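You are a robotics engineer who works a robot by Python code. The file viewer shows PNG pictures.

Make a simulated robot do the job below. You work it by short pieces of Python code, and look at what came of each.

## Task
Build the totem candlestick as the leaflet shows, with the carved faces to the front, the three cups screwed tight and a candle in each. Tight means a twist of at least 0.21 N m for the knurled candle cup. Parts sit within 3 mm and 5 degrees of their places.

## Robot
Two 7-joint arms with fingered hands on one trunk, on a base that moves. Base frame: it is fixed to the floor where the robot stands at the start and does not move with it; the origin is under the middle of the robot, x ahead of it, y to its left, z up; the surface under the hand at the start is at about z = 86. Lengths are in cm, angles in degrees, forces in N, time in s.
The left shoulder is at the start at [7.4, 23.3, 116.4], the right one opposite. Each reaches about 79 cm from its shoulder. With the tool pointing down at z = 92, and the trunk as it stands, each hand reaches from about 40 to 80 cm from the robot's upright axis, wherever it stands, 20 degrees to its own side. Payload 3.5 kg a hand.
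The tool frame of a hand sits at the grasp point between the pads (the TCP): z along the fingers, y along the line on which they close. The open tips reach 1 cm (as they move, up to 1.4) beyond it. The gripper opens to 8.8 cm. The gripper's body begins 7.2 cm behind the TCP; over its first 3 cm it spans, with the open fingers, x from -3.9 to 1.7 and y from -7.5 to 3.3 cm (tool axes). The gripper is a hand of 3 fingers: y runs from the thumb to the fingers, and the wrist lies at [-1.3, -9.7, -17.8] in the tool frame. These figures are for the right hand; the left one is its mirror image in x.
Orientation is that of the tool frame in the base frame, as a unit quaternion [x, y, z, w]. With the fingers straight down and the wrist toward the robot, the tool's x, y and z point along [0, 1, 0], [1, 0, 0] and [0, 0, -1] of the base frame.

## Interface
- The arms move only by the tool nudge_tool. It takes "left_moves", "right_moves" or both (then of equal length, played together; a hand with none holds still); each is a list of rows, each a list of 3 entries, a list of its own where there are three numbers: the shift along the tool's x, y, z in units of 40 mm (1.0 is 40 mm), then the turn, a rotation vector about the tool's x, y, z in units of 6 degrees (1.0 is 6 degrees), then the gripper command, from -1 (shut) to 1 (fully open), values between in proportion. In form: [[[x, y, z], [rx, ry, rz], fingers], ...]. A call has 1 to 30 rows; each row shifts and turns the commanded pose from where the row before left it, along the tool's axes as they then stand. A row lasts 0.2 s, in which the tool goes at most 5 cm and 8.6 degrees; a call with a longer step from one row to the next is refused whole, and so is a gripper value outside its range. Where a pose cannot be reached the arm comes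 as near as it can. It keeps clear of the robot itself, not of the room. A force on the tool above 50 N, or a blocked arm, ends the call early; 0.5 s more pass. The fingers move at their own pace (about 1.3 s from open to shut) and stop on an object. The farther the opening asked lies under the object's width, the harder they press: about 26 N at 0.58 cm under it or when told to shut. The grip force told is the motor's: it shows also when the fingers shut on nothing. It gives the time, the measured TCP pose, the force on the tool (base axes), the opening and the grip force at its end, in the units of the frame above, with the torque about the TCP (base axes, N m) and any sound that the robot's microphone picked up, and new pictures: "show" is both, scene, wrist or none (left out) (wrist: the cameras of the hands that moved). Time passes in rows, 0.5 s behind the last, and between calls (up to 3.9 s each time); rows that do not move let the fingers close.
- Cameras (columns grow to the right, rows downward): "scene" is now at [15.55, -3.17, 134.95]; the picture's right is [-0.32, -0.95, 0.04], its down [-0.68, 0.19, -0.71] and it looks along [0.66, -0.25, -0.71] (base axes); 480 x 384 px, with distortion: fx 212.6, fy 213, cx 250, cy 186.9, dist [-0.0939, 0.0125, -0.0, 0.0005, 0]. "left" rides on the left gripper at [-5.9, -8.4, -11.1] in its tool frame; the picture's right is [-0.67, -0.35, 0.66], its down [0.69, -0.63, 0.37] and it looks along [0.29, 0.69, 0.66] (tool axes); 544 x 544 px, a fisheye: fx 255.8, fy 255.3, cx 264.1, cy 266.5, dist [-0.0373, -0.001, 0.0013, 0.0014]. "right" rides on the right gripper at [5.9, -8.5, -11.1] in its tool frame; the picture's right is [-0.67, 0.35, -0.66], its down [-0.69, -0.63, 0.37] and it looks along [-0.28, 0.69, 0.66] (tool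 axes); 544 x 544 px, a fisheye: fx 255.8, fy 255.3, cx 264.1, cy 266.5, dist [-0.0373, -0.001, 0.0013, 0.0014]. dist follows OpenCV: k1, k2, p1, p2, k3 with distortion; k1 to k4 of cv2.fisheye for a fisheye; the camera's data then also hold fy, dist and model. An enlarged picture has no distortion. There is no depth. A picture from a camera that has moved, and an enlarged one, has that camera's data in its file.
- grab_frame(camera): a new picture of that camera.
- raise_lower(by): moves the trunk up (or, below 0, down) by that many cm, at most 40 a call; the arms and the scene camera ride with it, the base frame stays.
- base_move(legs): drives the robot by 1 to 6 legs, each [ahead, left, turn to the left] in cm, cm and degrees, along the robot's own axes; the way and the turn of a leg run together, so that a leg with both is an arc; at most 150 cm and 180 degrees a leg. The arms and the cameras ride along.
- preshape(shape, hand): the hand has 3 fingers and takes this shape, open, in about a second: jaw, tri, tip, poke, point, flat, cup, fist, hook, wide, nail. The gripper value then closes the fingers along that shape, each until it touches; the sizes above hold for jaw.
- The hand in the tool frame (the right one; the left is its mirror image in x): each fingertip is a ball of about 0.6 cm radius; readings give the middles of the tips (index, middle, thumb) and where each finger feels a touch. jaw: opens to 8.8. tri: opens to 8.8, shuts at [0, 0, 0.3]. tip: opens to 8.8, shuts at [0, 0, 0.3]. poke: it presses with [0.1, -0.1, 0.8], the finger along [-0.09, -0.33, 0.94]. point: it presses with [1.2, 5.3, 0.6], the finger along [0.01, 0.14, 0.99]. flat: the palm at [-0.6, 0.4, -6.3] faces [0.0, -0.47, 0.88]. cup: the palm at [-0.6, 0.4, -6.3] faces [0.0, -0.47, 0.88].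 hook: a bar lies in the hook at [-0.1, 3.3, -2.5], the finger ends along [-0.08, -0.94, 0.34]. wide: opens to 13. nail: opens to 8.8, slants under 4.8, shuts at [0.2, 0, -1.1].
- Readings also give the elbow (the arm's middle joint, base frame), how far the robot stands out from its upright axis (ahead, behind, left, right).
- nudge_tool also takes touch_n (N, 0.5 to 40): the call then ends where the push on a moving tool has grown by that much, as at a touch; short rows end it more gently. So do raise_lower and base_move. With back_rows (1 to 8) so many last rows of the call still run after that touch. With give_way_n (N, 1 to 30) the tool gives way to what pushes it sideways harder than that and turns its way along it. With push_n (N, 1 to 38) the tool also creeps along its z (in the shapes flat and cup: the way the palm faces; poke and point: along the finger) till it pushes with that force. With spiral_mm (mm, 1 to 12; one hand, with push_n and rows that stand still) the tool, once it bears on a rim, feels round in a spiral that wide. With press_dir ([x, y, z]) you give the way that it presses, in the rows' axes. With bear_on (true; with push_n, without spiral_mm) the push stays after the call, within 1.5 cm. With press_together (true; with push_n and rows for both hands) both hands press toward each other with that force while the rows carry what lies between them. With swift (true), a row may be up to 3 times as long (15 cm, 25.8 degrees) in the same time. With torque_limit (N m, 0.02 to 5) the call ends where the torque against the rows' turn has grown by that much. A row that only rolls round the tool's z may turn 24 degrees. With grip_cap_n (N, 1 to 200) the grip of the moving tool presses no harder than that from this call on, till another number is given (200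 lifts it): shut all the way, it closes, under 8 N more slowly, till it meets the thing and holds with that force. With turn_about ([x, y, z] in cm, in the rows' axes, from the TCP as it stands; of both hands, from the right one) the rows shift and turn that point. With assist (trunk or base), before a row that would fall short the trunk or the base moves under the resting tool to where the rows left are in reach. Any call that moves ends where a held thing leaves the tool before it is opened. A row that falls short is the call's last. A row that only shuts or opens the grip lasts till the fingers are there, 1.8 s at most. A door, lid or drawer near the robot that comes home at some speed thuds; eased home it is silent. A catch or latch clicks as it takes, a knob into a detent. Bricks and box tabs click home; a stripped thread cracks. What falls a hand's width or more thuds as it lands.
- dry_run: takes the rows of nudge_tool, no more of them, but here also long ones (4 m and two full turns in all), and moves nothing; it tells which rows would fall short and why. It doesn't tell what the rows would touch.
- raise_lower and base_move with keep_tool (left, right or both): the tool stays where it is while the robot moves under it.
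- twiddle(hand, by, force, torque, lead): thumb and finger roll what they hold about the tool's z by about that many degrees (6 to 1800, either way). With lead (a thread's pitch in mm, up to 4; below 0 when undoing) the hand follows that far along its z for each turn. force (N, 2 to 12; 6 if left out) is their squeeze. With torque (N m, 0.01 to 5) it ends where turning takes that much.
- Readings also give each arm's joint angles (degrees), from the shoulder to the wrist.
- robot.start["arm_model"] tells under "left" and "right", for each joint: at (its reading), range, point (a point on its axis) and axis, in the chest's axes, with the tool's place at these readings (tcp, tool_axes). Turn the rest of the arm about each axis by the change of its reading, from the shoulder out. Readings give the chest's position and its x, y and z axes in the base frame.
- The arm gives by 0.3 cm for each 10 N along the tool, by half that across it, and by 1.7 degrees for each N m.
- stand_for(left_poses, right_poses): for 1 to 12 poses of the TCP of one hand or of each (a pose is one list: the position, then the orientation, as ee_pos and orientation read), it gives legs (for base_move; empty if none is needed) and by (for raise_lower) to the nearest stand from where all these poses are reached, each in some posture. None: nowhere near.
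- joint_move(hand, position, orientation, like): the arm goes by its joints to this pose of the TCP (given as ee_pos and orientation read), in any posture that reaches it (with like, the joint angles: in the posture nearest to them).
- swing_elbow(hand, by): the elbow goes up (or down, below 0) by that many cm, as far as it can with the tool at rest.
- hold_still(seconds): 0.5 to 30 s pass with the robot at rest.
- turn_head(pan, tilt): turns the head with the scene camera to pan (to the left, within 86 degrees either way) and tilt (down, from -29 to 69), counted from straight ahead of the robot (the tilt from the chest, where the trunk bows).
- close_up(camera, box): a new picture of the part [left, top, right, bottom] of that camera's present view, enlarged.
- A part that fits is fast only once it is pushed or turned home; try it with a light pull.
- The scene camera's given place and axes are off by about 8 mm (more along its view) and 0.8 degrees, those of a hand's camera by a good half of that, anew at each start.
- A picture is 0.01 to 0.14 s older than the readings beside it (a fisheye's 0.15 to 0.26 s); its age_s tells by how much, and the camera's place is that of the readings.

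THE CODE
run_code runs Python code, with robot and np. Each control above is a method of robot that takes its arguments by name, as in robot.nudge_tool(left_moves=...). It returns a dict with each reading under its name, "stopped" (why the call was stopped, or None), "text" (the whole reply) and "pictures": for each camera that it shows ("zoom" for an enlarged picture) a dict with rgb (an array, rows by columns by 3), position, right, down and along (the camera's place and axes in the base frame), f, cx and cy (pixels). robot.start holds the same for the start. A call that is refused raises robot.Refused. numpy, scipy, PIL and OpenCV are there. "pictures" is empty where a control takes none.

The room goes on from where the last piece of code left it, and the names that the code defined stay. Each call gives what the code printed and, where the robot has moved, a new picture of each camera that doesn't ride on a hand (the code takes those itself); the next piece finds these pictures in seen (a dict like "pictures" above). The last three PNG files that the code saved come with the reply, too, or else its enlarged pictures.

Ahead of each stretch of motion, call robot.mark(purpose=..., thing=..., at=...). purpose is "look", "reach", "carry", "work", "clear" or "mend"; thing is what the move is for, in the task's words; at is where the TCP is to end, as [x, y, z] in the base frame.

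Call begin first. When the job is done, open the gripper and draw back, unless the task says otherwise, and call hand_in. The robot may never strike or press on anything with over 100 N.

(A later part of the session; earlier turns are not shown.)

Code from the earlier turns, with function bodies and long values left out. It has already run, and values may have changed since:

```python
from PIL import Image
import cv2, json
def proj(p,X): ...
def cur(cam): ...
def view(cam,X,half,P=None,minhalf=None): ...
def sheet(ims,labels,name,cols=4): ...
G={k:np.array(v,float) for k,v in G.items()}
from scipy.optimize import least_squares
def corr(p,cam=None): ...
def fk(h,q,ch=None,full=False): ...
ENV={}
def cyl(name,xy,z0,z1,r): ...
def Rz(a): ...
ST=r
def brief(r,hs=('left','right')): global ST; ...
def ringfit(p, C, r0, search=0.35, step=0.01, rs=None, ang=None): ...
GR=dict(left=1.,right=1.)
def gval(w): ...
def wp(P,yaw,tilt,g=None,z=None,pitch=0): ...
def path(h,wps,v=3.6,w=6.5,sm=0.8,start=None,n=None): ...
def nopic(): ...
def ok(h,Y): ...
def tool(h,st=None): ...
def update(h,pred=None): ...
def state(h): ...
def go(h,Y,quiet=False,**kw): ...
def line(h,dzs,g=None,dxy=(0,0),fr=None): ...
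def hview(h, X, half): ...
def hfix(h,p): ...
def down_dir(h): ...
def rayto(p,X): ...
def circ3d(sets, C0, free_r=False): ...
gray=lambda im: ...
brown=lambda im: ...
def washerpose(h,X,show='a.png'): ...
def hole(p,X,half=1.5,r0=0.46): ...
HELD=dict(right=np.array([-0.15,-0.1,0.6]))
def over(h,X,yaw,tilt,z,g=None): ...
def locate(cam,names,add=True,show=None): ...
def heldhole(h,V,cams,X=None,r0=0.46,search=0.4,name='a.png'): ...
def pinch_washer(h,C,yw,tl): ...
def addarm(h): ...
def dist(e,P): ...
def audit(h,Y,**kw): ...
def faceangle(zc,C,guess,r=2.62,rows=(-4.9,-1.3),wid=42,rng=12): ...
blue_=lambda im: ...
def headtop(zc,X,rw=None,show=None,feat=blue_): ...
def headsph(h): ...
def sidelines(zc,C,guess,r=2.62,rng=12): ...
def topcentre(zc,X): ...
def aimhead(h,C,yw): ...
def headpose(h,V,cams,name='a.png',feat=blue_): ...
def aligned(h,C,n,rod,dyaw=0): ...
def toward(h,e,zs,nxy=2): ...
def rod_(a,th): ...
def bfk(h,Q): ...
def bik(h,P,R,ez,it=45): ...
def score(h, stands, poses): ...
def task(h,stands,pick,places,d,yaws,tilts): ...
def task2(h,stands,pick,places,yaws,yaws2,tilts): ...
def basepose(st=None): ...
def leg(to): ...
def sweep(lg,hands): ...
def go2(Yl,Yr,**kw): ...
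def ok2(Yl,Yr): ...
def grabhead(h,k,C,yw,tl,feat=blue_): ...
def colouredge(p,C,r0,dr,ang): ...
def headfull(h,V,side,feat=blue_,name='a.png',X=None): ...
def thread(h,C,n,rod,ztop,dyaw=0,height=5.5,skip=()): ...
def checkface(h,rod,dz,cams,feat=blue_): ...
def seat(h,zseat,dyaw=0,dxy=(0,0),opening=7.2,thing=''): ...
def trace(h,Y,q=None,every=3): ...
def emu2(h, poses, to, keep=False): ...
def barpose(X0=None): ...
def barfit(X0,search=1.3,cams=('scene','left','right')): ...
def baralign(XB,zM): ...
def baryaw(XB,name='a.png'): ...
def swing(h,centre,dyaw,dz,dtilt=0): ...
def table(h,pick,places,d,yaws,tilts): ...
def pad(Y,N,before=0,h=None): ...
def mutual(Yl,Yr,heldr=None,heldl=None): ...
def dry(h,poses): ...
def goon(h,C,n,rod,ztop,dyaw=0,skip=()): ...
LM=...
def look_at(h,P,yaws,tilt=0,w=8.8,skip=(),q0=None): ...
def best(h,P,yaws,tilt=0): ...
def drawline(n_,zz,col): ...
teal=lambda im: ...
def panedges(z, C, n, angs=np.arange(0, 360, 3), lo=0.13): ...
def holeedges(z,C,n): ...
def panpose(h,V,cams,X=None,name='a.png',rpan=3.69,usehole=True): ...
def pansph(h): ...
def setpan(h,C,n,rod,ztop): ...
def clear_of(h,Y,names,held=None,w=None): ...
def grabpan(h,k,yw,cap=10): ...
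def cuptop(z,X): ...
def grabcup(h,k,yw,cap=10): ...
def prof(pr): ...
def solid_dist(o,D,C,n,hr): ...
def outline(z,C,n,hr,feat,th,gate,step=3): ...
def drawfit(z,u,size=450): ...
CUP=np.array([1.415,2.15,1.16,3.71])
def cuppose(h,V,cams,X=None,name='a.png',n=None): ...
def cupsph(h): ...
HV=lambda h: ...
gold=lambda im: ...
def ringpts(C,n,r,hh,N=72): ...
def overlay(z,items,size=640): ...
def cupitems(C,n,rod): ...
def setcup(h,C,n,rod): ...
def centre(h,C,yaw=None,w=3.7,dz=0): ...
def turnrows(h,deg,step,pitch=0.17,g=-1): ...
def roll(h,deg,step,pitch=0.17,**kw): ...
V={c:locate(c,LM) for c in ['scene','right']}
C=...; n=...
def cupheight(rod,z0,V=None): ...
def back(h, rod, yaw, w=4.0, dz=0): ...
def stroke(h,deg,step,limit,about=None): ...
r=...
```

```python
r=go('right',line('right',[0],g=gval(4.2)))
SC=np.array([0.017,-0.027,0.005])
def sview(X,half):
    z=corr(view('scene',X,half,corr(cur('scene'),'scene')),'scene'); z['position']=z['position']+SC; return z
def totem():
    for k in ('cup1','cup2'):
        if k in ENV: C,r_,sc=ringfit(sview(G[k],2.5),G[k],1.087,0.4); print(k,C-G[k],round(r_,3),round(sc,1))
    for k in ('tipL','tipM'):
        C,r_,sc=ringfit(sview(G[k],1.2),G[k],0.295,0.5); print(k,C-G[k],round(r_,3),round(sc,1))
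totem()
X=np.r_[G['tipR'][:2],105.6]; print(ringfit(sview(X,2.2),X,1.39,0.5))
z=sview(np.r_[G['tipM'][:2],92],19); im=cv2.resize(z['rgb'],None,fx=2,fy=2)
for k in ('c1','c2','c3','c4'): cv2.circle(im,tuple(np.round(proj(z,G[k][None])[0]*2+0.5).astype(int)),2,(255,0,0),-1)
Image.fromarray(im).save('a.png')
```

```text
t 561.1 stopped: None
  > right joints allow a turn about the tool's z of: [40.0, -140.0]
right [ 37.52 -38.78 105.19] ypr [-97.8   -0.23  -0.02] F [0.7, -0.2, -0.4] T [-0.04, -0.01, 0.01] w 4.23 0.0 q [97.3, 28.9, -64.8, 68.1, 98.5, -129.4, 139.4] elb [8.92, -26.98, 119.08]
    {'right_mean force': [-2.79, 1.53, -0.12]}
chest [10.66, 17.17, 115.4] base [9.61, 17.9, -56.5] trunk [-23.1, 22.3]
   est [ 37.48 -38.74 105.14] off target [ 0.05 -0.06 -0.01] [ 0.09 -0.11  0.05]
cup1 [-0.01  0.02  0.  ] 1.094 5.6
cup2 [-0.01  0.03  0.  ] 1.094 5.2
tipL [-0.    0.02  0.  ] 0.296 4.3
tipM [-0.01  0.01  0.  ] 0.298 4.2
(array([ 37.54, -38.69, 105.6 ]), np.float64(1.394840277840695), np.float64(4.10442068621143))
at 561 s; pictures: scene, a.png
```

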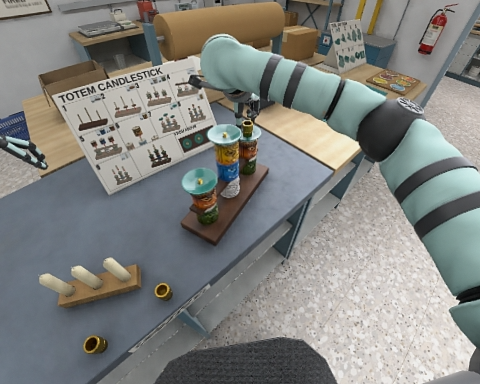

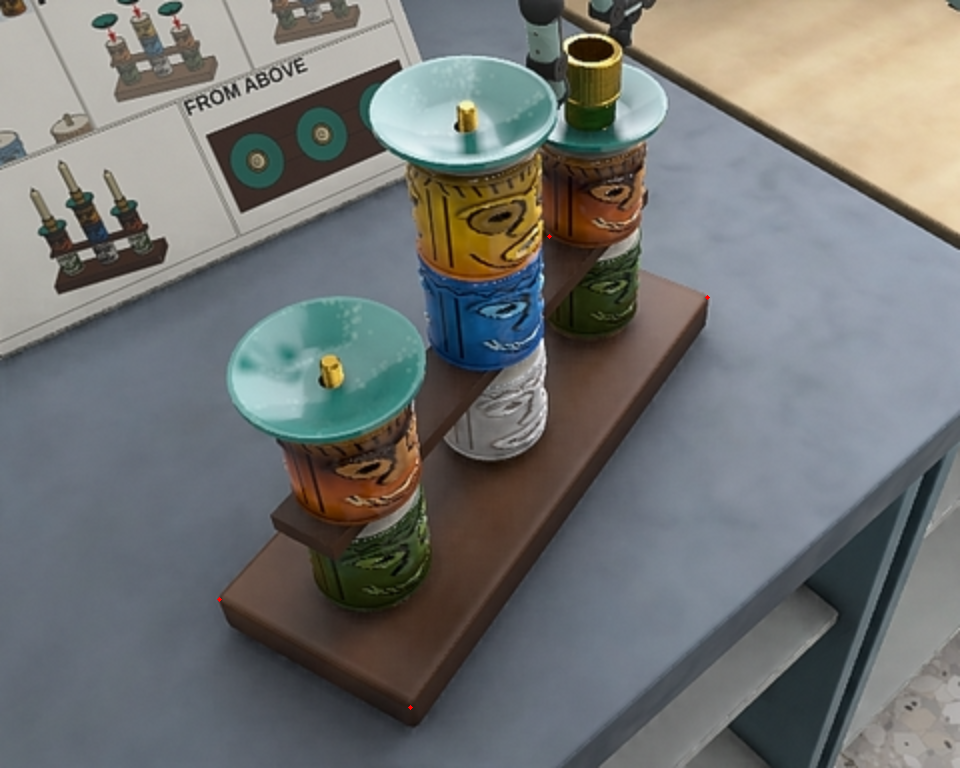

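```python
def recentre(h,rod,yaw,ztop,w=4.2):
    s=state(h); xy=G[rod][:2]+(Rz(yaw)@np.array([0.1,0,0]))[:2]
    e=np.array(wp(xy,yaw,0,gval(w),z=ztop-0.72)); N=max(1,int(np.ceil(abs(yaw-s[3])/8)))
    return np.array([s+(e-s)*(i+1)/N for i in range(N)])
Y=recentre('right','tipR',-25,105.6)
if ok('right',Y):
    r=go('right',Y)
    r=robot.twiddle(hand='right',by=720,force=8,torque=0.1,lead=1.25); brief(r,['right']); update('right'); GR['right']=gval(3.2)
    print([l for l in r['text'].split('\n') if not l.startswith(('left_','right_','chest','head','stands','robot','trunk'))])
    cupheight('tipR',105.6)
nopic()
```

```text
t 563.7 stopped: None
  > right joints allow a turn about the tool's z of: [110.0, -60.0]
right [ 37.63 -38.84 104.81] ypr [-25.48  -0.13   0.22] F [0.5, -0.5, -0.6] T [0.01, 0.0, 0.01] w 4.23 0.1 q [82.2, 39.0, -45.2, 77.9, 91.7, -89.9, 45.0] elb [1.61, -29.93, 113.76]
chest [10.61, 17.15, 115.4] base [9.6, 17.9, -56.5] trunk [-23.1, 22.3]
   est [ 37.64 -38.81 104.8 ] off target [-0.01 -0.05 -0.08] [-0.31 -0.08  0.13]
t 576.9 stopped: the twist at the wrist rose to the torque asked for
  > fingers rolled: 168.0
  > strokes: 5
  > stopped: the twist at the wrist rose to the torque asked for
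right [ 37.64 -38.76 104.92] ypr [-25.32  -0.13   0.22] F [-0.9, -0.4, -0.6] T [-0.03, 0.01, -0.02] w 3.28 0.1 q [82.2, 38.9, -45.2, 77.8, 91.7, -89.8, 44.8] elb [1.61, -29.93, 113.76]
    {'right_mean force': [-0.26, 0.17, -0.05]}
chest [10.61, 17.13, 115.4] base [9.6, 17.9, -56.5] trunk [-23.1, 22.3]
['clock: 576.9', 'fingers rolled: 168.0', 'strokes: 5', 'stopped: the twist at the wrist rose to the torque asked for']
scene located by [('tipL', 0.01), ('tipM', 0.01)] shift [ 0.01 -0.02  0.01] [-0.02 -0.    0.01]
cup top z, side error, r, score [(np.float64(105.54), 0.004, np.float64(1.083), np.float64(4.5)), (np.float64(105.546), 0.005, np.float64(1.383), np.float64(3.1))]
at 577 s; pictures: scene, none.png
```

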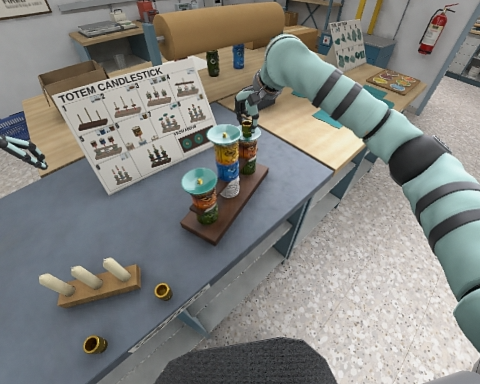

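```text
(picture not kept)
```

```python
def tighten(h,deg=60,step=2,limit=0.27):
    r=go(h,line(h,[0]*4,g=-1),grip_cap_n=200); T0=r[h+'_wrist_torque']
    if r[h+'_gripper_force']<20: return None
    t=r[h+'_touch']; c=(np.array(t[0])+np.array(t[2]))/2; print('pinch centre',c)
    r=roll(h,deg,step,pitch=0.125,torque_limit=limit,turn_about=[0,float(c[1])*0.6,0])
    if r: print([l for l in r['text'].split('\n') if not l.startswith(('left_','right_j','right_e','right_o','chest','head','stands','robot','trunk'))])
    return r
r=tighten('right')
print([robot.grab_frame(camera='right').get('right_wrist_torque') for _ in range(3)])
cupheight('tipR',105.55)
nopic()
```

```text
t 578.6 stopped: None
  > right joints allow a turn about the tool's z of: [110.0, -60.0]
right [ 37.6  -38.77 104.91] ypr [-25.48  -0.13   0.22] F [-0.7, -0.5, -0.6] T [-0.01, 0.0, -0.06] w 1.93 25.6 q [82.2, 39.0, -45.2, 77.8, 91.6, -89.8, 44.9] elb [1.61, -29.93, 113.76]
    {'right_mean force': [-0.67, -0.06, -0.15], 'right_touch': [[0.09, 1.19, 0.26], None, [0.07, -1.59, 0.22]]}
chest [10.58, 17.17, 115.65] base [9.6, 17.9, -56.5] trunk [-23.1, 22.3]
   est [ 37.64 -38.82 104.8 ] off target [-0.03 -0.01  0.02] [-0.08  0.02  0.04]
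pinch centre [ 0.08 -0.2   0.24]
t 582.2 stopped: stopped in row 12 (right hand): the torque grew by the amount asked; the commanded pose is now the measured one
  > right joints allow a turn about the tool's z of: [90.0, -90.0]
  > stopped in row 12 (right hand): the torque grew by the amount asked; the commanded pose is now the measured one
right [ 37.53 -38.77 104.89] ypr [-46.93  -0.13   0.3 ] F [1.9, -1.2, -0.2] T [-0.04, -0.04, 0.25] w 1.85 26.0 q [85.3, 38.9, -51.0, 81.6, 85.2, -97.6, 75.0] elb [2.11, -29.7, 114.8]
    {'right_touch': [[0.0, 1.18, 0.29], None, [-0.21, -1.68, 0.27]]}
chest [10.55, 17.06, 115.48] base [9.6, 17.89, -56.5] trunk [-23.1, 22.3]
   turned 21.5
['clock: 582.2', 'right_wrist_force: [1.9, -1.2, -0.2]', 'right_wrist_torque: [-0.04, -0.04, 0.25]', 'right_gripper_width: 1.85', 'right_gripper_force: 26.0', 'right_shape: tip', 'right_fingertips: [[0.06, 1.52, 0.33], [-0.64, -0.22, -4.87], [-0.24, -1.94, 0.21]]', 'right_touch: [[0.0, 1.18, 0.29], -, [-0.21, -1.68, 0.27]]', "right joints allow a turn about the tool's z of: [90.0, -90.0]", 'stopped in row 12 (right hand): the torque grew by the amount asked; the commanded pose is now the measured one']
[None, None, None]
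scene located by [('tipL', 0.01), ('tipM', 0.01)] shift [ 0.01 -0.02  0.01] [-0.01 -0.    0.01]
cup top z, side error, r, score [(np.float64(105.646), 0.623, np.float64(1.113), np.float64(2.0)), (np.float64(105.469), 0.32, np.float64(1.389), np.float64(2.4))]
at 582 s; pictures: scene, none.png
```

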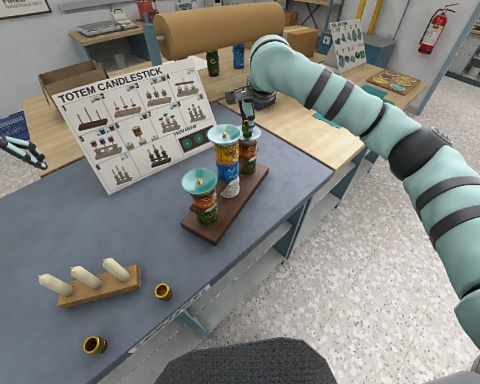

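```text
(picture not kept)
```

```python
def torq(h,k=2):
    T=[robot.hold_still(seconds=0.5)[h+'_wrist_torque'][2] for _ in range(k)]; print('torque',T); return np.mean(T)
r=roll('right',5,1.25,pitch=0.125,torque_limit=0.08,turn_about=[0,-0.12,0])
print([l for l in r['text'].split('\n') if not l.startswith(('left_','right_j','right_e','right_o','chest','head','stands','robot','trunk'))])
torq('right'); nopic()
```

```text
t 583.3 stopped: None
  > right joints allow a turn about the tool's z of: [80.0, -90.0]
right [ 37.53 -38.8  104.89] ypr [-51.93  -0.1    0.4 ] F [-2.2, -2.0, 0.0] T [-0.02, 0.0, 0.3] w 1.85 25.9 q [86.4, 38.2, -52.5, 81.3, 84.7, -100.4, 81.7] elb [2.74, -29.45, 115.52]
    {'right_touch': [[0.02, 1.23, 0.32], None, [-0.15, -1.65, 0.2]]}
chest [10.51, 17.02, 115.43] base [9.6, 17.9, -56.5] trunk [-23.1, 22.3]
   turned 5.0
['clock: 583.3', 'right_wrist_force: [-2.2, -2.0, 0.0]', 'right_wrist_torque: [-0.02, 0.0, 0.3]', 'right_gripper_width: 1.85', 'right_gripper_force: 25.9', 'right_shape: tip', 'right_fingertips: [[0.06, 1.52, 0.33], [-0.64, -0.22, -4.87], [-0.07, -1.92, 0.2]]', 'right_touch: [[0.02, 1.23, 0.32], -, [-0.15, -1.65, 0.2]]', "right joints allow a turn about the tool's z of: [80.0, -90.0]"]
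torque [0.3, 0.31]
at 584 s; pictures: scene, none.png
```

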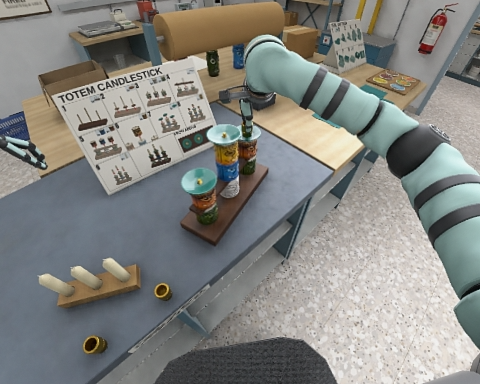

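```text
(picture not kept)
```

```python
robot.mark(purpose='clear',thing='candle cup',at=[37.5,-38.8,109])
r=go('right',line('right',[0],g=gval(4.8)))
cyl('cupR',G['tipR'],101.9,105.6,1.42)
s=state('right'); yw=0
Y=path('right',[wp(s[:2],s[3],0,z=108),wp([30,-30],-40,0,z=109.5),wp([30,-14],-20,0,z=106),wp(G['cup2'][:2]+[-1.5,-1.5],yw,0,z=97),wp(G['cup2'],yw,0,z=94.5),wp(G['cup2'],yw,0,z=92.5)],v=[2.2,3.4,3.8,3.6,2.8,2])
audit('right',Y,dry=False); m=clear_of('right',Y,('panM','panL','stackM','stackL','can3','rack','left arm'))
robot.mark(purpose='reach',thing='candle cup',at=[38.0,0.93,89.0])
if m>2 and ok('right',Y):
    r=go('right',Y)
    totem()
    zc=hview('right',G['cup2'],4); print(ringfit(zc,G['cup2'],1.09,0.5),ringfit(zc,G['cup2'],1.4,0.5))
    z=sview(np.r_[G['tipR'][:2],98],9); Image.fromarray(np.hstack([cv2.resize(z['rgb'],(750,600)),cv2.resize(zc['rgb'],(600,600))])).save('a.png')
```

```text
t 586.0 stopped: None
  > right joints allow a turn about the tool's z of: [80.0, -90.0]
right [ 37.55 -38.76 104.85] ypr [-52.44  -0.29   0.22] F [-0.3, -0.3, 0.2] T [-0.03, 0.02, 0.01] w 4.79 0.0 q [86.4, 38.1, -52.6, 81.2, 84.7, -100.7, 82.4] elb [2.99, -29.75, 115.21]
    {'right_mean force': [2.62, -1.33, 0.76]}
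chest [10.52, 17.06, 115.43] base [9.6, 17.9, -56.5] trunk [-23.1, 22.3]
   est [ 37.57 -38.83 104.77] off target [ 0.01  0.01 -0.04] [-0.42 -0.06 -0.06]
right 19 rows; end q [  75.   14.  -70.  119.   71. -100.   87.] e 0.0 elbow [ 11. -23. 105.] [(0.8, 'fing', 'cupR', 0), (1.2, 'fing', 'panM', 6), (1.5, 'fing', 'panR', 0), (2.3, 'fing', 'cup2', 18), (2.5, 'fing', 'stackM', 6), (2.7, 'fing', 'rodR', 0)]
{'panM': (1.2, 'fing', 6), 'stackM': (2.5, 'fing', 6), 'panL': (3.2, 'fing', 10), 'stackL': (4.8, 'fing', 10), 'left arm': (21.9, 'fing', 15), 'can3': (3.7, 'fing', 18), 'rack': (3.9, 'fing', 18)}
at 586 s; pictures: scene
```

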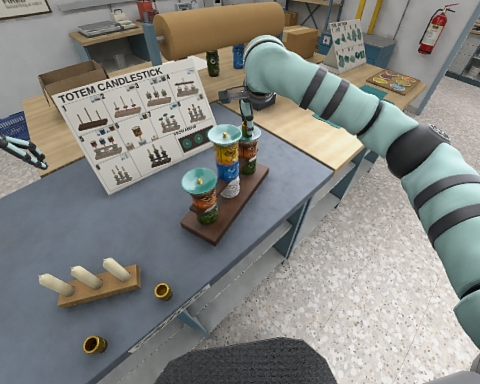

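```python
Y=path('right',[wp(s[:2],s[3],0,z=108.3),wp([28.5,-32],-42,0,z=111),wp([28.5,-14],-20,0,z=107),wp(G['cup2'][:2]+[-1.5,-1.5],yw,0,z=97),wp(G['cup2'],yw,0,z=94.5),wp(G['cup2'],yw,0,z=92.5)],v=[2.2,3.4,3.8,3.6,2.8,2])
audit('right',Y,dry=False); m=clear_of('right',Y,('panM','panL','stackM','stackL','can3','rack','left arm'))
if m>2 and ok('right',Y):
    r=go('right',Y)
    totem()
    zc=hview('right',G['cup2'],4); print(ringfit(zc,G['cup2'],1.09,0.5),ringfit(zc,G['cup2'],1.4,0.5))
    z=sview(np.r_[G['tipR'][:2],98],9); Image.fromarray(np.hstack([cv2.resize(z['rgb'],(750,600)),cv2.resize(zc['rgb'],(600,600))])).save('a.png')
```

```text
right 20 rows; end q [  75.   14.  -70.  119.   71. -100.   87.] e 0.0 elbow [ 11. -23. 104.] [(0.8, 'fing', 'cupR', 0), (1.5, 'fing', 'panR', 0), (2.3, 'fing', 'cup2', 19), (2.7, 'fing', 'rodR', 0), (2.9, 'fing', 'stackR', 0), (3.0, 'fing', 'panM', 7)]
{'panM': (3.0, 'fing', 7), 'stackM': (4.2, 'fing', 0), 'panL': (4.6, 'fing', 11), 'stackL': (6.1, 'fing', 11), 'left arm': (21.9, 'fing', 16), 'can3': (3.7, 'fing', 19), 'rack': (3.9, 'fing', 19)}
t 590.3 stopped: None
  > right joints allow a turn about the tool's z of: [50.0, -150.0]
right [38.32  0.99 92.68] ypr [-0.   -0.08 -0.24] F [0.6, -0.8, 0.4] T [-0.02, -0.01, 0.03] w 4.77 0.0 q [76.3, 13.5, -70.2, 118.7, 70.8, -99.1, 87.6] elb [11.48, -22.72, 105.03]
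chest [10.62, 17.08, 115.52] base [9.6, 17.9, -56.4] trunk [-23.1, 22.3]
   est [38.21  0.94 92.6 ] off target [0.21 0.01 0.1 ] [-0.05 -0.05 -0.09]
cup1 [-0.01  0.02  0.  ] 1.093 5.6
cup2 [0.43 0.37 0.  ] 1.089 1.0
tipL [-0.02  0.01  0.  ] 0.296 4.4
tipM [-0.07  0.01  0.  ] 0.295 4.0
(array([37.62,  1.16, 89.71]), np.float64(1.0519826946271231), np.float64(5.649238571703447)) (array([37.58,  1.19, 89.71]), np.float64(1.3782192633330175), np.float64(3.8576967584870494))
at 590 s; pictures: scene, a.png
```

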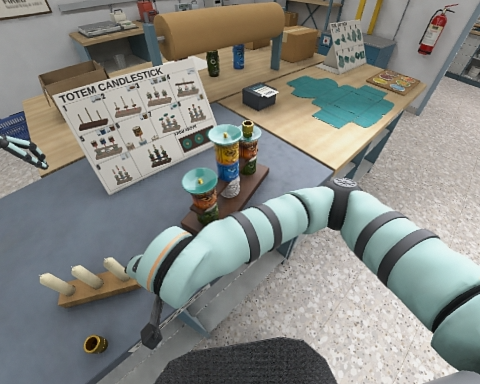

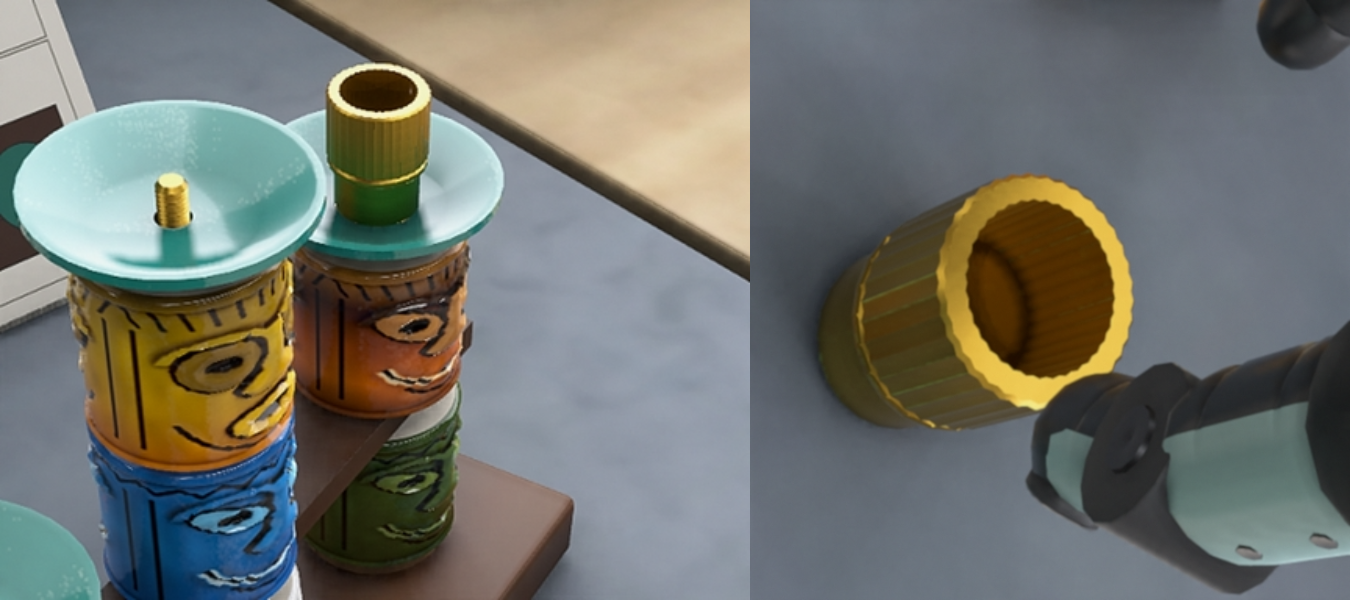

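```python
zc=hview('right',G['cup2'],4); print(ringfit(zc,G['cup2'],1.09,0.6),ringfit(zc,G['cup2'],1.4,0.6))
C,n=cuppose('right',HV('right'),['right'],X=np.array([37.7,1.1,89.71]))
X=np.r_[G['tipR'][:2],105.54]; print(ringfit(sview(X,2.2),X,1.087,0.4),ringfit(sview(X,2.2),X,1.39,0.4),G['tipR'])
print(fk('right',ST['right_joint angles'])[0], corr(cur('right'),'right')['position'],hfix('right',cur('right'))['position'])
```

```text
(array([37.62,  1.16, 89.71]), np.float64(1.0488554545631803), np.float64(5.350152030630265)) (array([37.58,  1.19, 89.71]), np.float64(1.380164839793372), np.float64(3.6546440759337453))
top [37.88  0.97 89.25] tilt [0.2  0.03] bottom [37.86  0.97 85.54] res 0.0077 [-0.] {'right': 245} in tool [ 0.03 -0.34  3.35] [-0.    0.01 -1.  ]
(array([ 37.44, -38.7 , 105.54]), np.float64(1.0880466649801233), np.float64(6.088690277729428)) (array([ 37.39, -38.68, 105.54]), np.float64(1.421337334680039), np.float64(4.443815362321141)) [ 37.56 -38.72 102.87]
[38.28  1.12 92.9 ] [ 29.71   7.12 103.79] [ 29.55   7.15 103.74]
at 590 s; pictures: a.png
```

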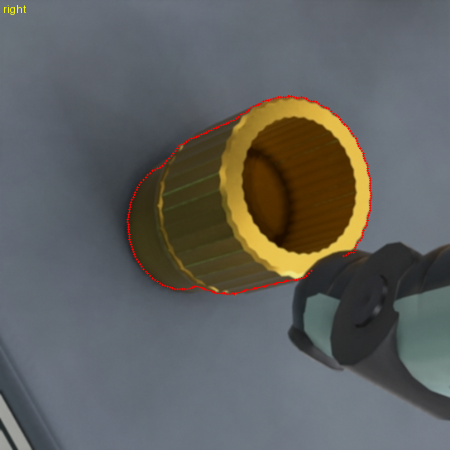

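```python
G['tipL'][:2]+=[-0.015,0.0]; G['tipM'][:2]+=[-0.06,0.0]; G['tipR'][:2]+=[-0.11,0.01]
def grabcup(h,k,C,yw,cap=10):
    xy=C[:2]+(Rz(yw)@np.array([0.12,0.0,0]))[:2]
    Y=path(h,[wp(xy,yw,0,z=state(h)[2]-1),wp(xy,yw,0,z=C[2]-0.72)],v=1.6,sm=0.6)
    if not ok(h,Y): return False
    r=go(h,Y)
    if r['stopped']: return False
    r=go(h,line(h,[0]*4,g=-1),grip_cap_n=cap)
    C,n=cuppose(h,HV(h),[h],X=C); P,R=tool(h); HELD[h]=R.T@(C-P); print(r[h+'_fingertips'])
    good=r[h+'_gripper_force']>cap*0.7 and r[h+'_gripper_width']>2 and n[2]>0.995
    if good: ENV.pop(k)
    return good
print(grabcup('right','cup2',C,0))
```

```text
t 591.5 stopped: None
  > right joints allow a turn about the tool's z of: [50.0, -170.0]
right [38.19  1.06 88.41] ypr [-0.16  0.08 -0.24] F [-0.4, -0.5, -0.3] T [0.02, -0.01, -0.01] w 4.77 0.1 q [71.2, 13.3, -74.5, 116.8, 62.8, -94.7, 84.8] elb [10.22, -22.08, 102.47]
chest [10.62, 17.09, 115.52] base [9.6, 17.9, -56.5] trunk [-23.1, 22.3]
   est [38.12  1.03 88.45] off target [ 0.12  0.06 -0.08] [-0.1   0.04 -0.14]
t 593.8 stopped: None
  > right joints allow a turn about the tool's z of: [50.0, -170.0]
right [38.2   1.05 88.41] ypr [-0.16 -0.08 -0.24] F [-0.3, 0.1, -0.1] T [-0.05, -0.05, 0.01] w 2.56 10.1 q [71.2, 13.3, -74.5, 116.8, 62.7, -94.7, 84.8] elb [10.22, -22.08, 102.47]
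    {'right_mean force': [-0.02, 0.0, -0.07], 'right_touch': [[0.01, 1.19, 0.31], None, [-0.01, -1.63, 0.17]]}
chest [10.62, 17.08, 115.52] base [9.6, 17.9, -56.5] trunk [-23.1, 22.3]
   est [38.17  1.04 88.43] off target [ 0.05  0.01 -0.03] [-0.03 -0.05 -0.05]
top [38.06  1.   89.62] tilt [ 0.27 -0.06] bottom [38.04  1.   85.91] res 0.0082 [0.] {'right': 214} in tool [-0.05 -0.11 -1.2 ] [-0.    0.01 -1.  ]
[[0.14, 1.52, 0.27], [-0.77, -0.29, -4.6], [-0.01, -2.07, 0.24]]
True
at 594 s; pictures: scene, a.png
```

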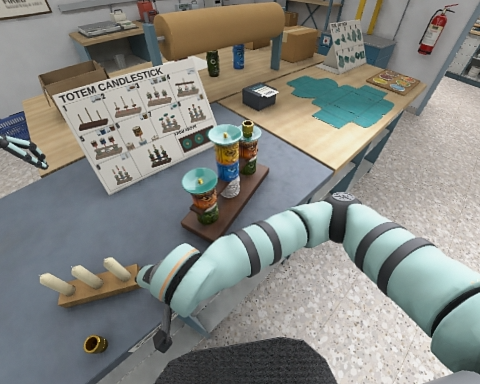

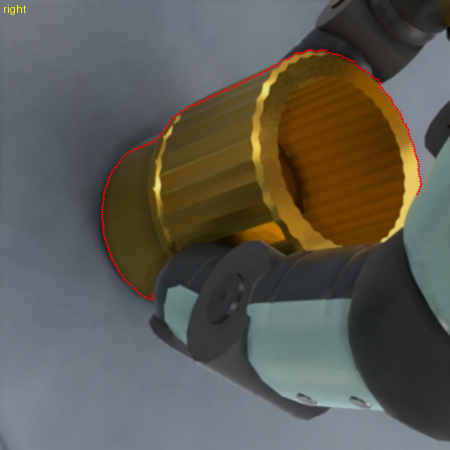

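```python
s=state('right'); yw=12; e=over('right',G['tipL'],yw,0,z=106.2)
Y=path('right',[wp(s[:2],s[3],0,z=90.5),wp([37.5,-2],s[3]+2,0,z=100),wp([38,-10],8,0,z=108),wp(np.array(e[:2])+[0,0.6],yw,0,z=108.3),e],v=[1.4,3,3.2,2.6,1.5]); Y=np.r_[Y,Y[-1:]]
audit('right',Y,held=cupsph('right'),w=3.4,dry=False); m=clear_of('right',Y,('panM','stackM','can3','rack','left arm','cupR','panR'),held=cupsph('right'),w=3.4)
robot.mark(purpose='carry',thing='candle cup',at=[float(e[0]),float(e[1]),104.9])
if m>2 and ok('right',Y):
    r=go('right',Y)
    LM[:]=['tipL','tipM']
    V={c:locate(c,LM) for c in ['scene','right']}
    C,n=cuppose('right',V,['right','scene']); print('off',C-3.71*n-G['tipL'])
    sheet([overlay(V[c](C-[0,0,2.4],3.3),cupitems(C,n,'tipL')) for c in ('right','scene')],['',''],'a.png')
```

```text
right 17 rows; end q [ 80.  32. -43.  99. 105. -96.  37.] e 0.0 elbow [  5. -28. 112.] [(0.4, 'held', 'panL', 15), (0.5, 'held', 'rodL', 15), (1.8, 'held', 'stackL', 15), (2.0, 'fing', 'rack', 0), (2.4, 'fing', 'panL', 15), (3.0, 'fing', 'rodL', 15)]
{'rack': (2.0, 'fing', 0), 'can3': (3.6, 'fing', 0), 'panM': (4.8, 'held', 15), 'stackM': (5.7, 'held', 15), 'panR': (14.9, 'held', 15), 'cupR': (16.9, 'body', 15), 'left arm': (19.1, 'fing', 8)}
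at 594 s; pictures: none, as the robot has not moved
```

```python
if ok('right',Y):
    r=go('right',Y)
    LM[:]=['tipL','tipM']
    V={c:locate(c,LM) for c in ['scene','right']}
    C,n=cuppose('right',V,['right','scene']); print('off',C-3.71*n-G['tipL'])
    sheet([overlay(V[c](C-[0,0,2.4],3.3),cupitems(C,n,'tipL')) for c in ('right','scene')],['',''],'a.png')
```

```text
t 597.6 stopped: None
  > right joints allow a turn about the tool's z of: [130.0, -80.0]
right [ 39.16 -18.67 106.28] ypr [11.69  0.19  0.31] F [-0.2, 0.2, 0.0] T [0.01, -0.03, 0.04] w 2.56 9.8 q [80.8, 31.2, -42.6, 99.4, 105.4, -97.2, 38.2] elb [5.03, -28.32, 111.28]
    {'right_touch': [[-0.03, 1.16, 0.28], None, [-0.03, -1.63, 0.18]]}
chest [10.51, 17.19, 115.42] base [9.6, 17.9, -56.5] trunk [-23.1, 22.3]
   est [ 39.18 -18.73 106.24] off target [-0.02 -0.01  0.04] [-0.23  0.11  0.21]
scene located by [] shift [0. 0. 0.] [0. 0. 0.]
right located by [('tipM', 0.0)] shift [-0.03 -0.   -0.02] [ 0.    0.01 -0.01]
top [ 39.04 -18.89 107.42] tilt [ 0.99 -0.15] bottom [ 38.98 -18.89 103.71] res 0.0107 [-0.01  0.03] {'right': 195, 'scene': 94} in tool [-0.13 -0.17 -1.18] [-0.    0.01 -1.  ]
off [-0.13 -0.1   0.84]
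at 598 s; pictures: scene, a.png
```

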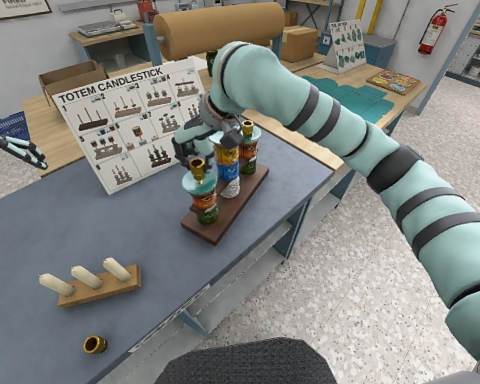

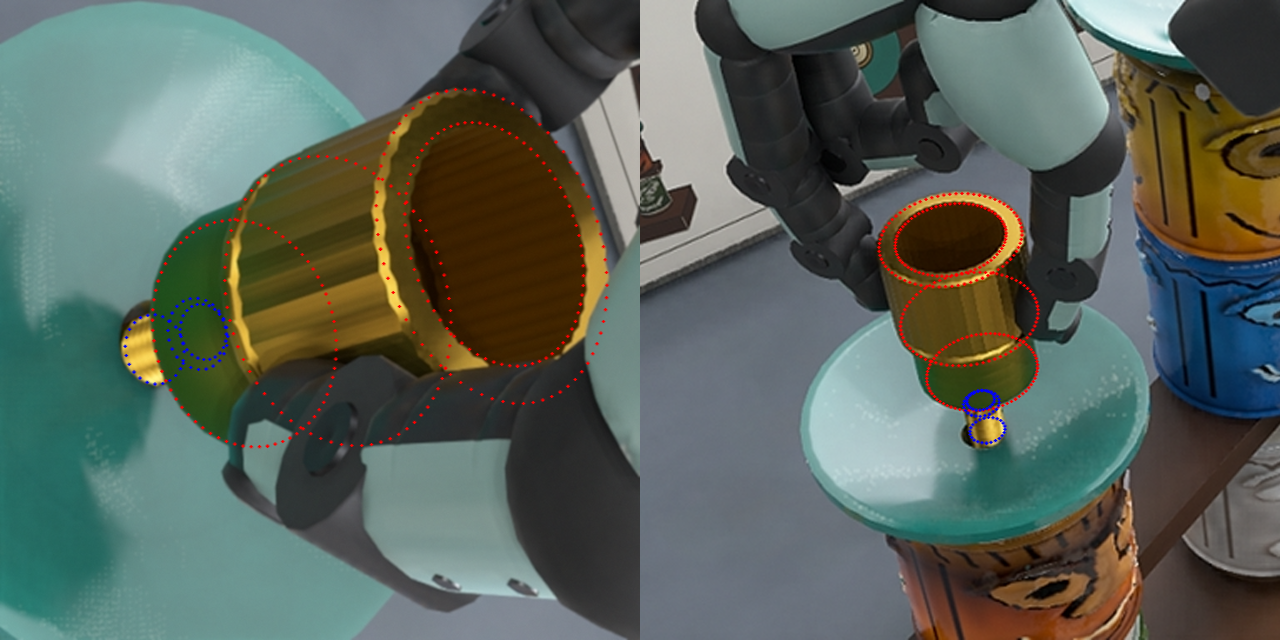

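```python
C=C+[0.01,-0.015,0]; n=n+[0,0,1]; n/=np.linalg.norm(n)
P,R=tool('right'); HELD['right']=R.T@(C-P); NT=R.T@n
r=setcup('right',C,n,'tipL')
V={c:locate(c,['tipM']) for c in ['scene','right']}
P,R=tool('right'); C,n=cuppose('right',V,['right','scene'],n=R@NT); print('off',C-3.71*n-G['tipL'])
sheet([overlay(V[c](C-[0,0,2.4],3.3),cupitems(C,n,'tipL')) for c in ('right','scene')],['',''],'a.png')
```

```text
aligned [ 39.24 -18.61 106.24  11.77  -0.07  -0.26  -1.  ]
t 599.5 stopped: stopped in row 7 (right hand): the force on the tool changed by as much as was asked; the commanded pose now lies on the row's line, as far along as the tool got
  > right joints allow a turn about the tool's z of: [130.0, -80.0]
  > stopped in row 7 (right hand): the force on the tool changed by as much as was asked; the commanded pose now lies on the row's line, as far along as the tool got
right [ 39.14 -18.71 105.32] ypr [11.77 -0.21 -0.47] F [1.2, 0.5, -2.1] T [0.02, -0.02, 0.04] w 2.32 9.6 q [79.0, 31.3, -42.7, 100.9, 103.3, -95.8, 37.7] elb [4.58, -28.32, 110.43]
    {'right_touch': [[0.05, 1.21, 0.28], None, [-0.04, -1.52, 0.23]]}
chest [10.53, 17.19, 115.42] base [9.6, 17.9, -56.5] trunk [-23.1, 22.3]
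   est [ 39.07 -18.69 105.32] off target [-0.17 -0.08  0.62] [-0.01 -0.04 -0.23]
z 105.31666904510506 tip contact 105.3934220431021
scene located by [] shift [0. 0. 0.] [0. 0. 0.]
right located by [('tipM', 0.0)] shift [0.06 0.01 0.05] [-0.01 -0.02  0.02]
top [ 38.97 -18.73 106.58] tilt [ 1.19 -0.65] bottom [ 38.89 -18.69 102.87] res 0.0096 [-0.02 -0.  ] {'right': 209, 'scene': 91} in tool [-0.02 -0.1  -1.26] [-0.02  0.03 -1.  ]
off [-0.22  0.1   0.  ]
at 600 s; pictures: scene, a.png
```

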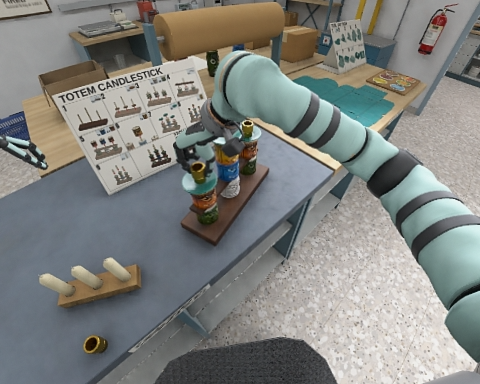

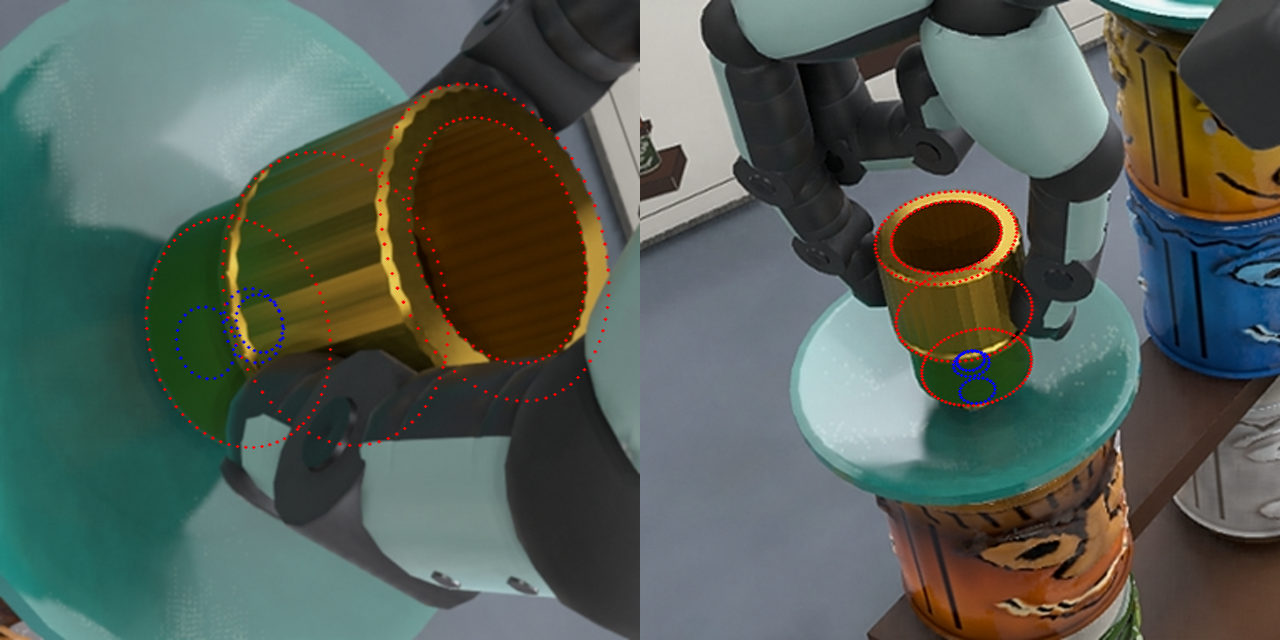

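```python
robot.mark(purpose='mend',thing='candle cup',at=[39.3,-18.8,104.8])
def retry(h,d,depth=0.75):
    s=state(h); e=s.copy(); e[:2]+=d; up_=s.copy(); up_[2]+=0.25
    Y=np.r_[[up_],toward(h,e,s[2]+np.array([0.25,0.12,0,-0.12,-0.25,-0.4,-0.55,-depth]),nxy=1)]
    if ok(h,Y): return go(h,Y,touch_n=4)
r=retry('right',[0.2,-0.08])
V={c:locate(c,['tipM']) for c in ['scene','right']}
P,R=tool('right'); C,n=cuppose('right',V,['right','scene']); print('off',C-3.71*n-G['tipL'])
sheet([overlay(V[c](C-[0,0,2.4],3.3),cupitems(C,n,'tipL')) for c in ('right','scene')],['',''],'a.png')
```

```text
t 601.4 stopped: stopped in row 7 (right hand): the force on the tool changed by as much as was asked; the commanded pose now lies on the row's line, as far along as the tool got
  > right joints allow a turn about the tool's z of: [130.0, -80.0]
  > stopped in row 7 (right hand): the force on the tool changed by as much as was asked; the commanded pose now lies on the row's line, as far along as the tool got
right [ 39.48 -18.72 105.36] ypr [11.77 -0.21 -0.47] F [0.5, -0.9, 0.6] T [0.0, -0.04, 0.0] w 2.32 9.6 q [79.3, 31.0, -42.8, 100.2, 103.3, -95.7, 37.4] elb [4.67, -28.4, 110.9]
    {'right_touch': [[0.05, 1.21, 0.3], None, [0.0, -1.65, 0.18]]}
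chest [10.51, 17.19, 115.42] base [9.6, 17.9, -56.5] trunk [-23.1, 22.3]
   est [ 39.4  -18.74 105.31] off target [0.14 0.02 0.74] [ 0.01 -0.07  0.02]
scene located by [] shift [0. 0. 0.] [0. 0. 0.]
right located by [('tipM', 0.0)] shift [ 0.01 -0.03  0.06] [-0.02 -0.01 -0.  ]
top [ 39.42 -19.   106.41] tilt [ 1.75 -0.5 ] bottom [ 39.31 -18.97 102.7 ] res 0.0123 [0.02 0.  ] {'right': 206, 'scene': 91} in tool [-0.26 -0.02 -1.1 ] [-0.02  0.04 -1.  ]
off [ 0.2  -0.18 -0.16]
at 601 s; pictures: scene, a.png
```

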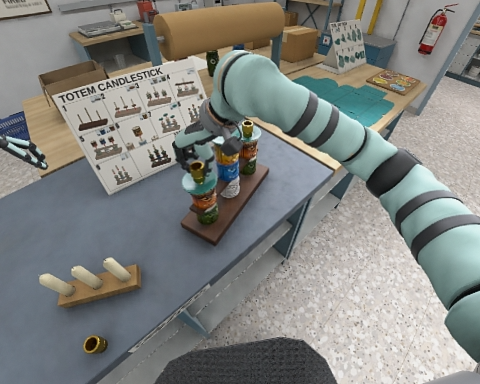

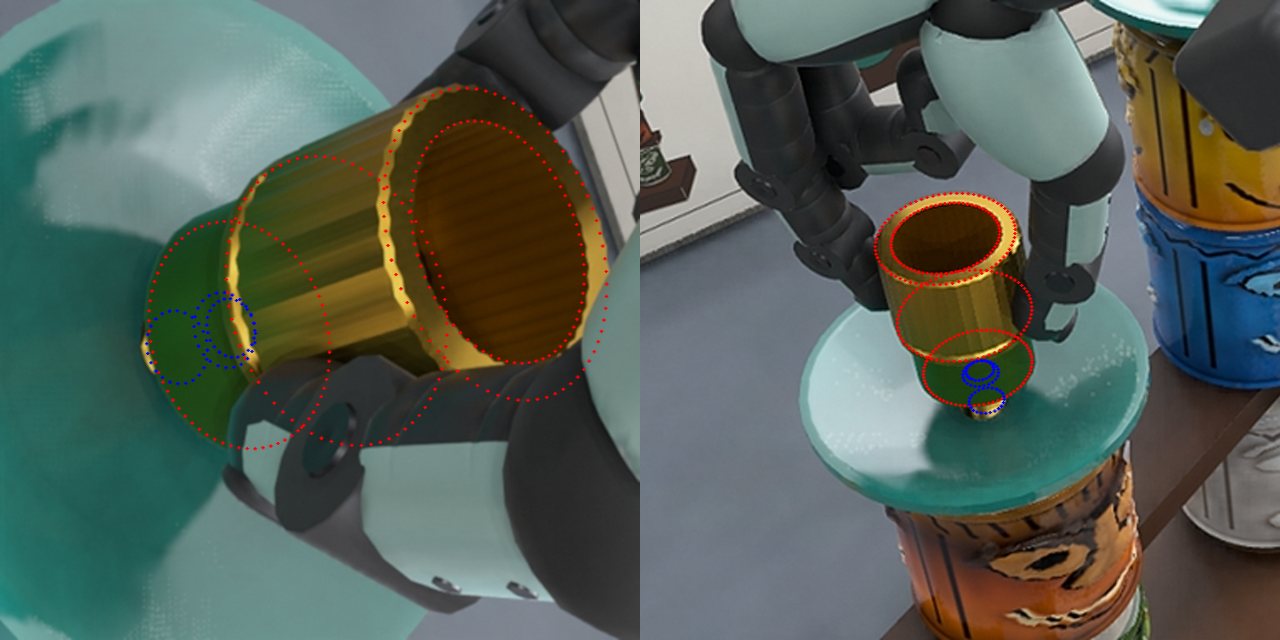

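```python
Ch,nh=cuppose('right',HV('right'),['right'],name='b.png')
def cupscene(C,n,zbot,vw=None):
    z=(vw or sview)(C-[0,0,1.8],3.0); hr=prof(CUP); C=C.copy(); C[2]=zbot+3.71
    for gate in (0.3,0.15,0.08):
        D,u=outline(z,C,n,hr,gold,0.12,gate)
        s=least_squares(lambda x:solid_dist(z['position'],D,np.r_[x[:2],C[2]],n,hr)-x[2],np.r_[C[:2],0],loss='cauchy',f_scale=0.02); C[:2]=s.x[:2]
    C2=ringfit(z,C,1.087,0.3); print('scene outline',C,s.x[2],len(D),'ring',C2,'bottom',C-3.71*n); return C
Cs=cupscene(C,nh,102.87); print('off',Cs-3.71*nh-G['tipL'])
VS={'scene':sview}
Cp,npn=panpose('left',VS,['scene'],X=np.r_[G['tipL'][:2],101.9],usehole=False,name='c.png')
Cp2,npn2=panpose('right',HV('right'),['right'],X=np.r_[G['tipL'][:2],101.9],usehole=False,name='c.png')
o=sview(Cp,3)['position']; Cp_=o+(Cp-o)*(101.85-o[2])/(Cp[2]-o[2]); print('pan by scene at z 101.85',Cp_,'by hand',Cp2,'=> cup bottom by hand',Ch-3.71*nh+Cp_-Cp2-G['tipL'])
```

```text
top [ 39.12 -18.76 106.78] tilt [0.7  0.36] bottom [ 39.07 -18.78 103.07] res 0.0109 [-0.05] {'right': 192} in tool [ 0.04 -0.27 -1.47] [ 0.    0.02 -1.  ]
scene outline [ 39.28 -18.86 106.58] 0.0006995465240610267 92 ring (array([ 39.3 , -18.92, 106.58]), np.float64(1.0720016692877212), np.float64(4.538726985231188)) bottom [ 39.23 -18.88 102.87]
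off [ 0.12 -0.1   0.  ]
hole [ 39.38 -19.02 101.43] tilt [ 1.73 -0.1 ] res 0.0041 {'scene': (49, np.float64(0.45))} in tool [-21.27  22.42   9.45] [ 0.03 -0.   -1.  ]
hole [ 39.28 -18.73 101.83] tilt [0.09 0.  ] res 0.0044 {'right': (68, np.float64(0.449))} in tool [ 0.05 -0.15  3.48] [-0.    0.01 -1.  ]
pan by scene at z 101.85 [ 39.11 -18.72 101.85] by hand [ 39.28 -18.73 101.83] => cup bottom by hand [-0.21  0.01  0.22]
at 601 s; pictures: b.png, c.png
```

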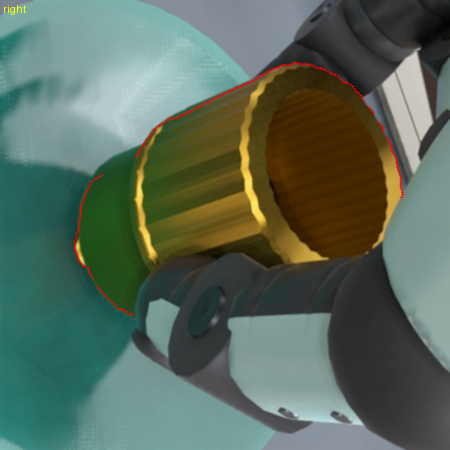

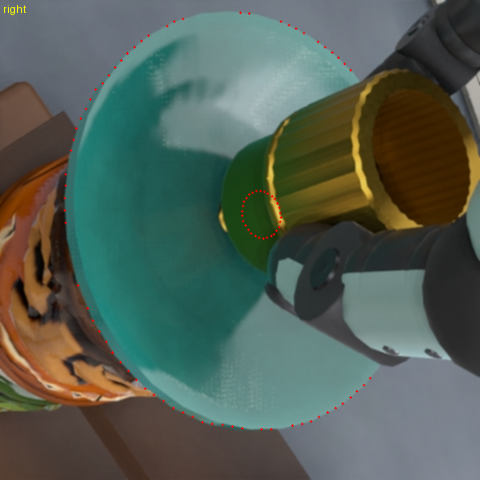

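```python
def retry(h,d,depth=0.75):
    s=state(h); e=s.copy(); e[:2]+=d
    Y=toward(h,e,s[2]+np.array([0.15,0.15,0.15,0.05,-0.05,-0.15,-0.25,-0.4,-0.55,-depth]),nxy=2)
    if ok(h,Y): return go(h,Y,touch_n=4)
z0=tool('right')[0][2]
r=retry('right',[-0.11,0.08]); print('sank',z0-tool('right')[0][2])
V={c:locate(c,['tipM']) for c in ['scene','right']}
P,R=tool('right'); C,n=cuppose('right',V,['right','scene']); print('off',C-3.71*n-G['tipL'])
sheet([overlay(V[c](C-[0,0,2.4],3.3),cupitems(C,n,'tipL')) for c in ('right','scene')],['',''],'a.png')
```

```text
t 604.2 stopped: stopped in row 10 (right hand): the force on the tool changed by as much as was asked; the commanded pose now lies on the row's line, as far along as the tool got
  > right joints allow a turn about the tool's z of: [130.0, -80.0]
  > stopped in row 10 (right hand): the force on the tool changed by as much as was asked; the commanded pose now lies on the row's line, as far along as the tool got
right [ 39.17 -18.7  104.79] ypr [11.77 -0.21 -0.47] F [1.7, 0.2, 0.4] T [-0.02, -0.02, 0.0] w 2.23 10.0 q [78.6, 31.3, -43.1, 101.0, 102.7, -95.2, 37.4] elb [4.36, -28.6, 110.43]
    {'right_touch': [[0.01, 1.31, 0.29], None, [-0.04, -1.66, 0.27]]}
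chest [10.54, 17.22, 115.42] base [9.61, 17.9, -56.4] trunk [-23.1, 22.3]
   est [ 39.21 -18.71 104.87] off target [-0.08 -0.05  0.31] [-0.06  0.04 -0.05]
sank 0.43951607453381314
scene located by [] shift [0. 0. 0.] [0. 0. 0.]
right located by [('tipM', 0.01)] shift [-0.06 -0.1   0.11] [-0.04 -0.01 -0.03]
top [ 39.27 -18.97 106.14] tilt [1.77 0.52] bottom [ 39.16 -19.   102.43] res 0.0118 [0.   0.04] {'right': 227, 'scene': 29} in tool [-0.27  0.02 -1.26] [ 0.    0.04 -1.  ]
off [ 0.05 -0.22 -0.44]
at 604 s; pictures: scene, a.png
```

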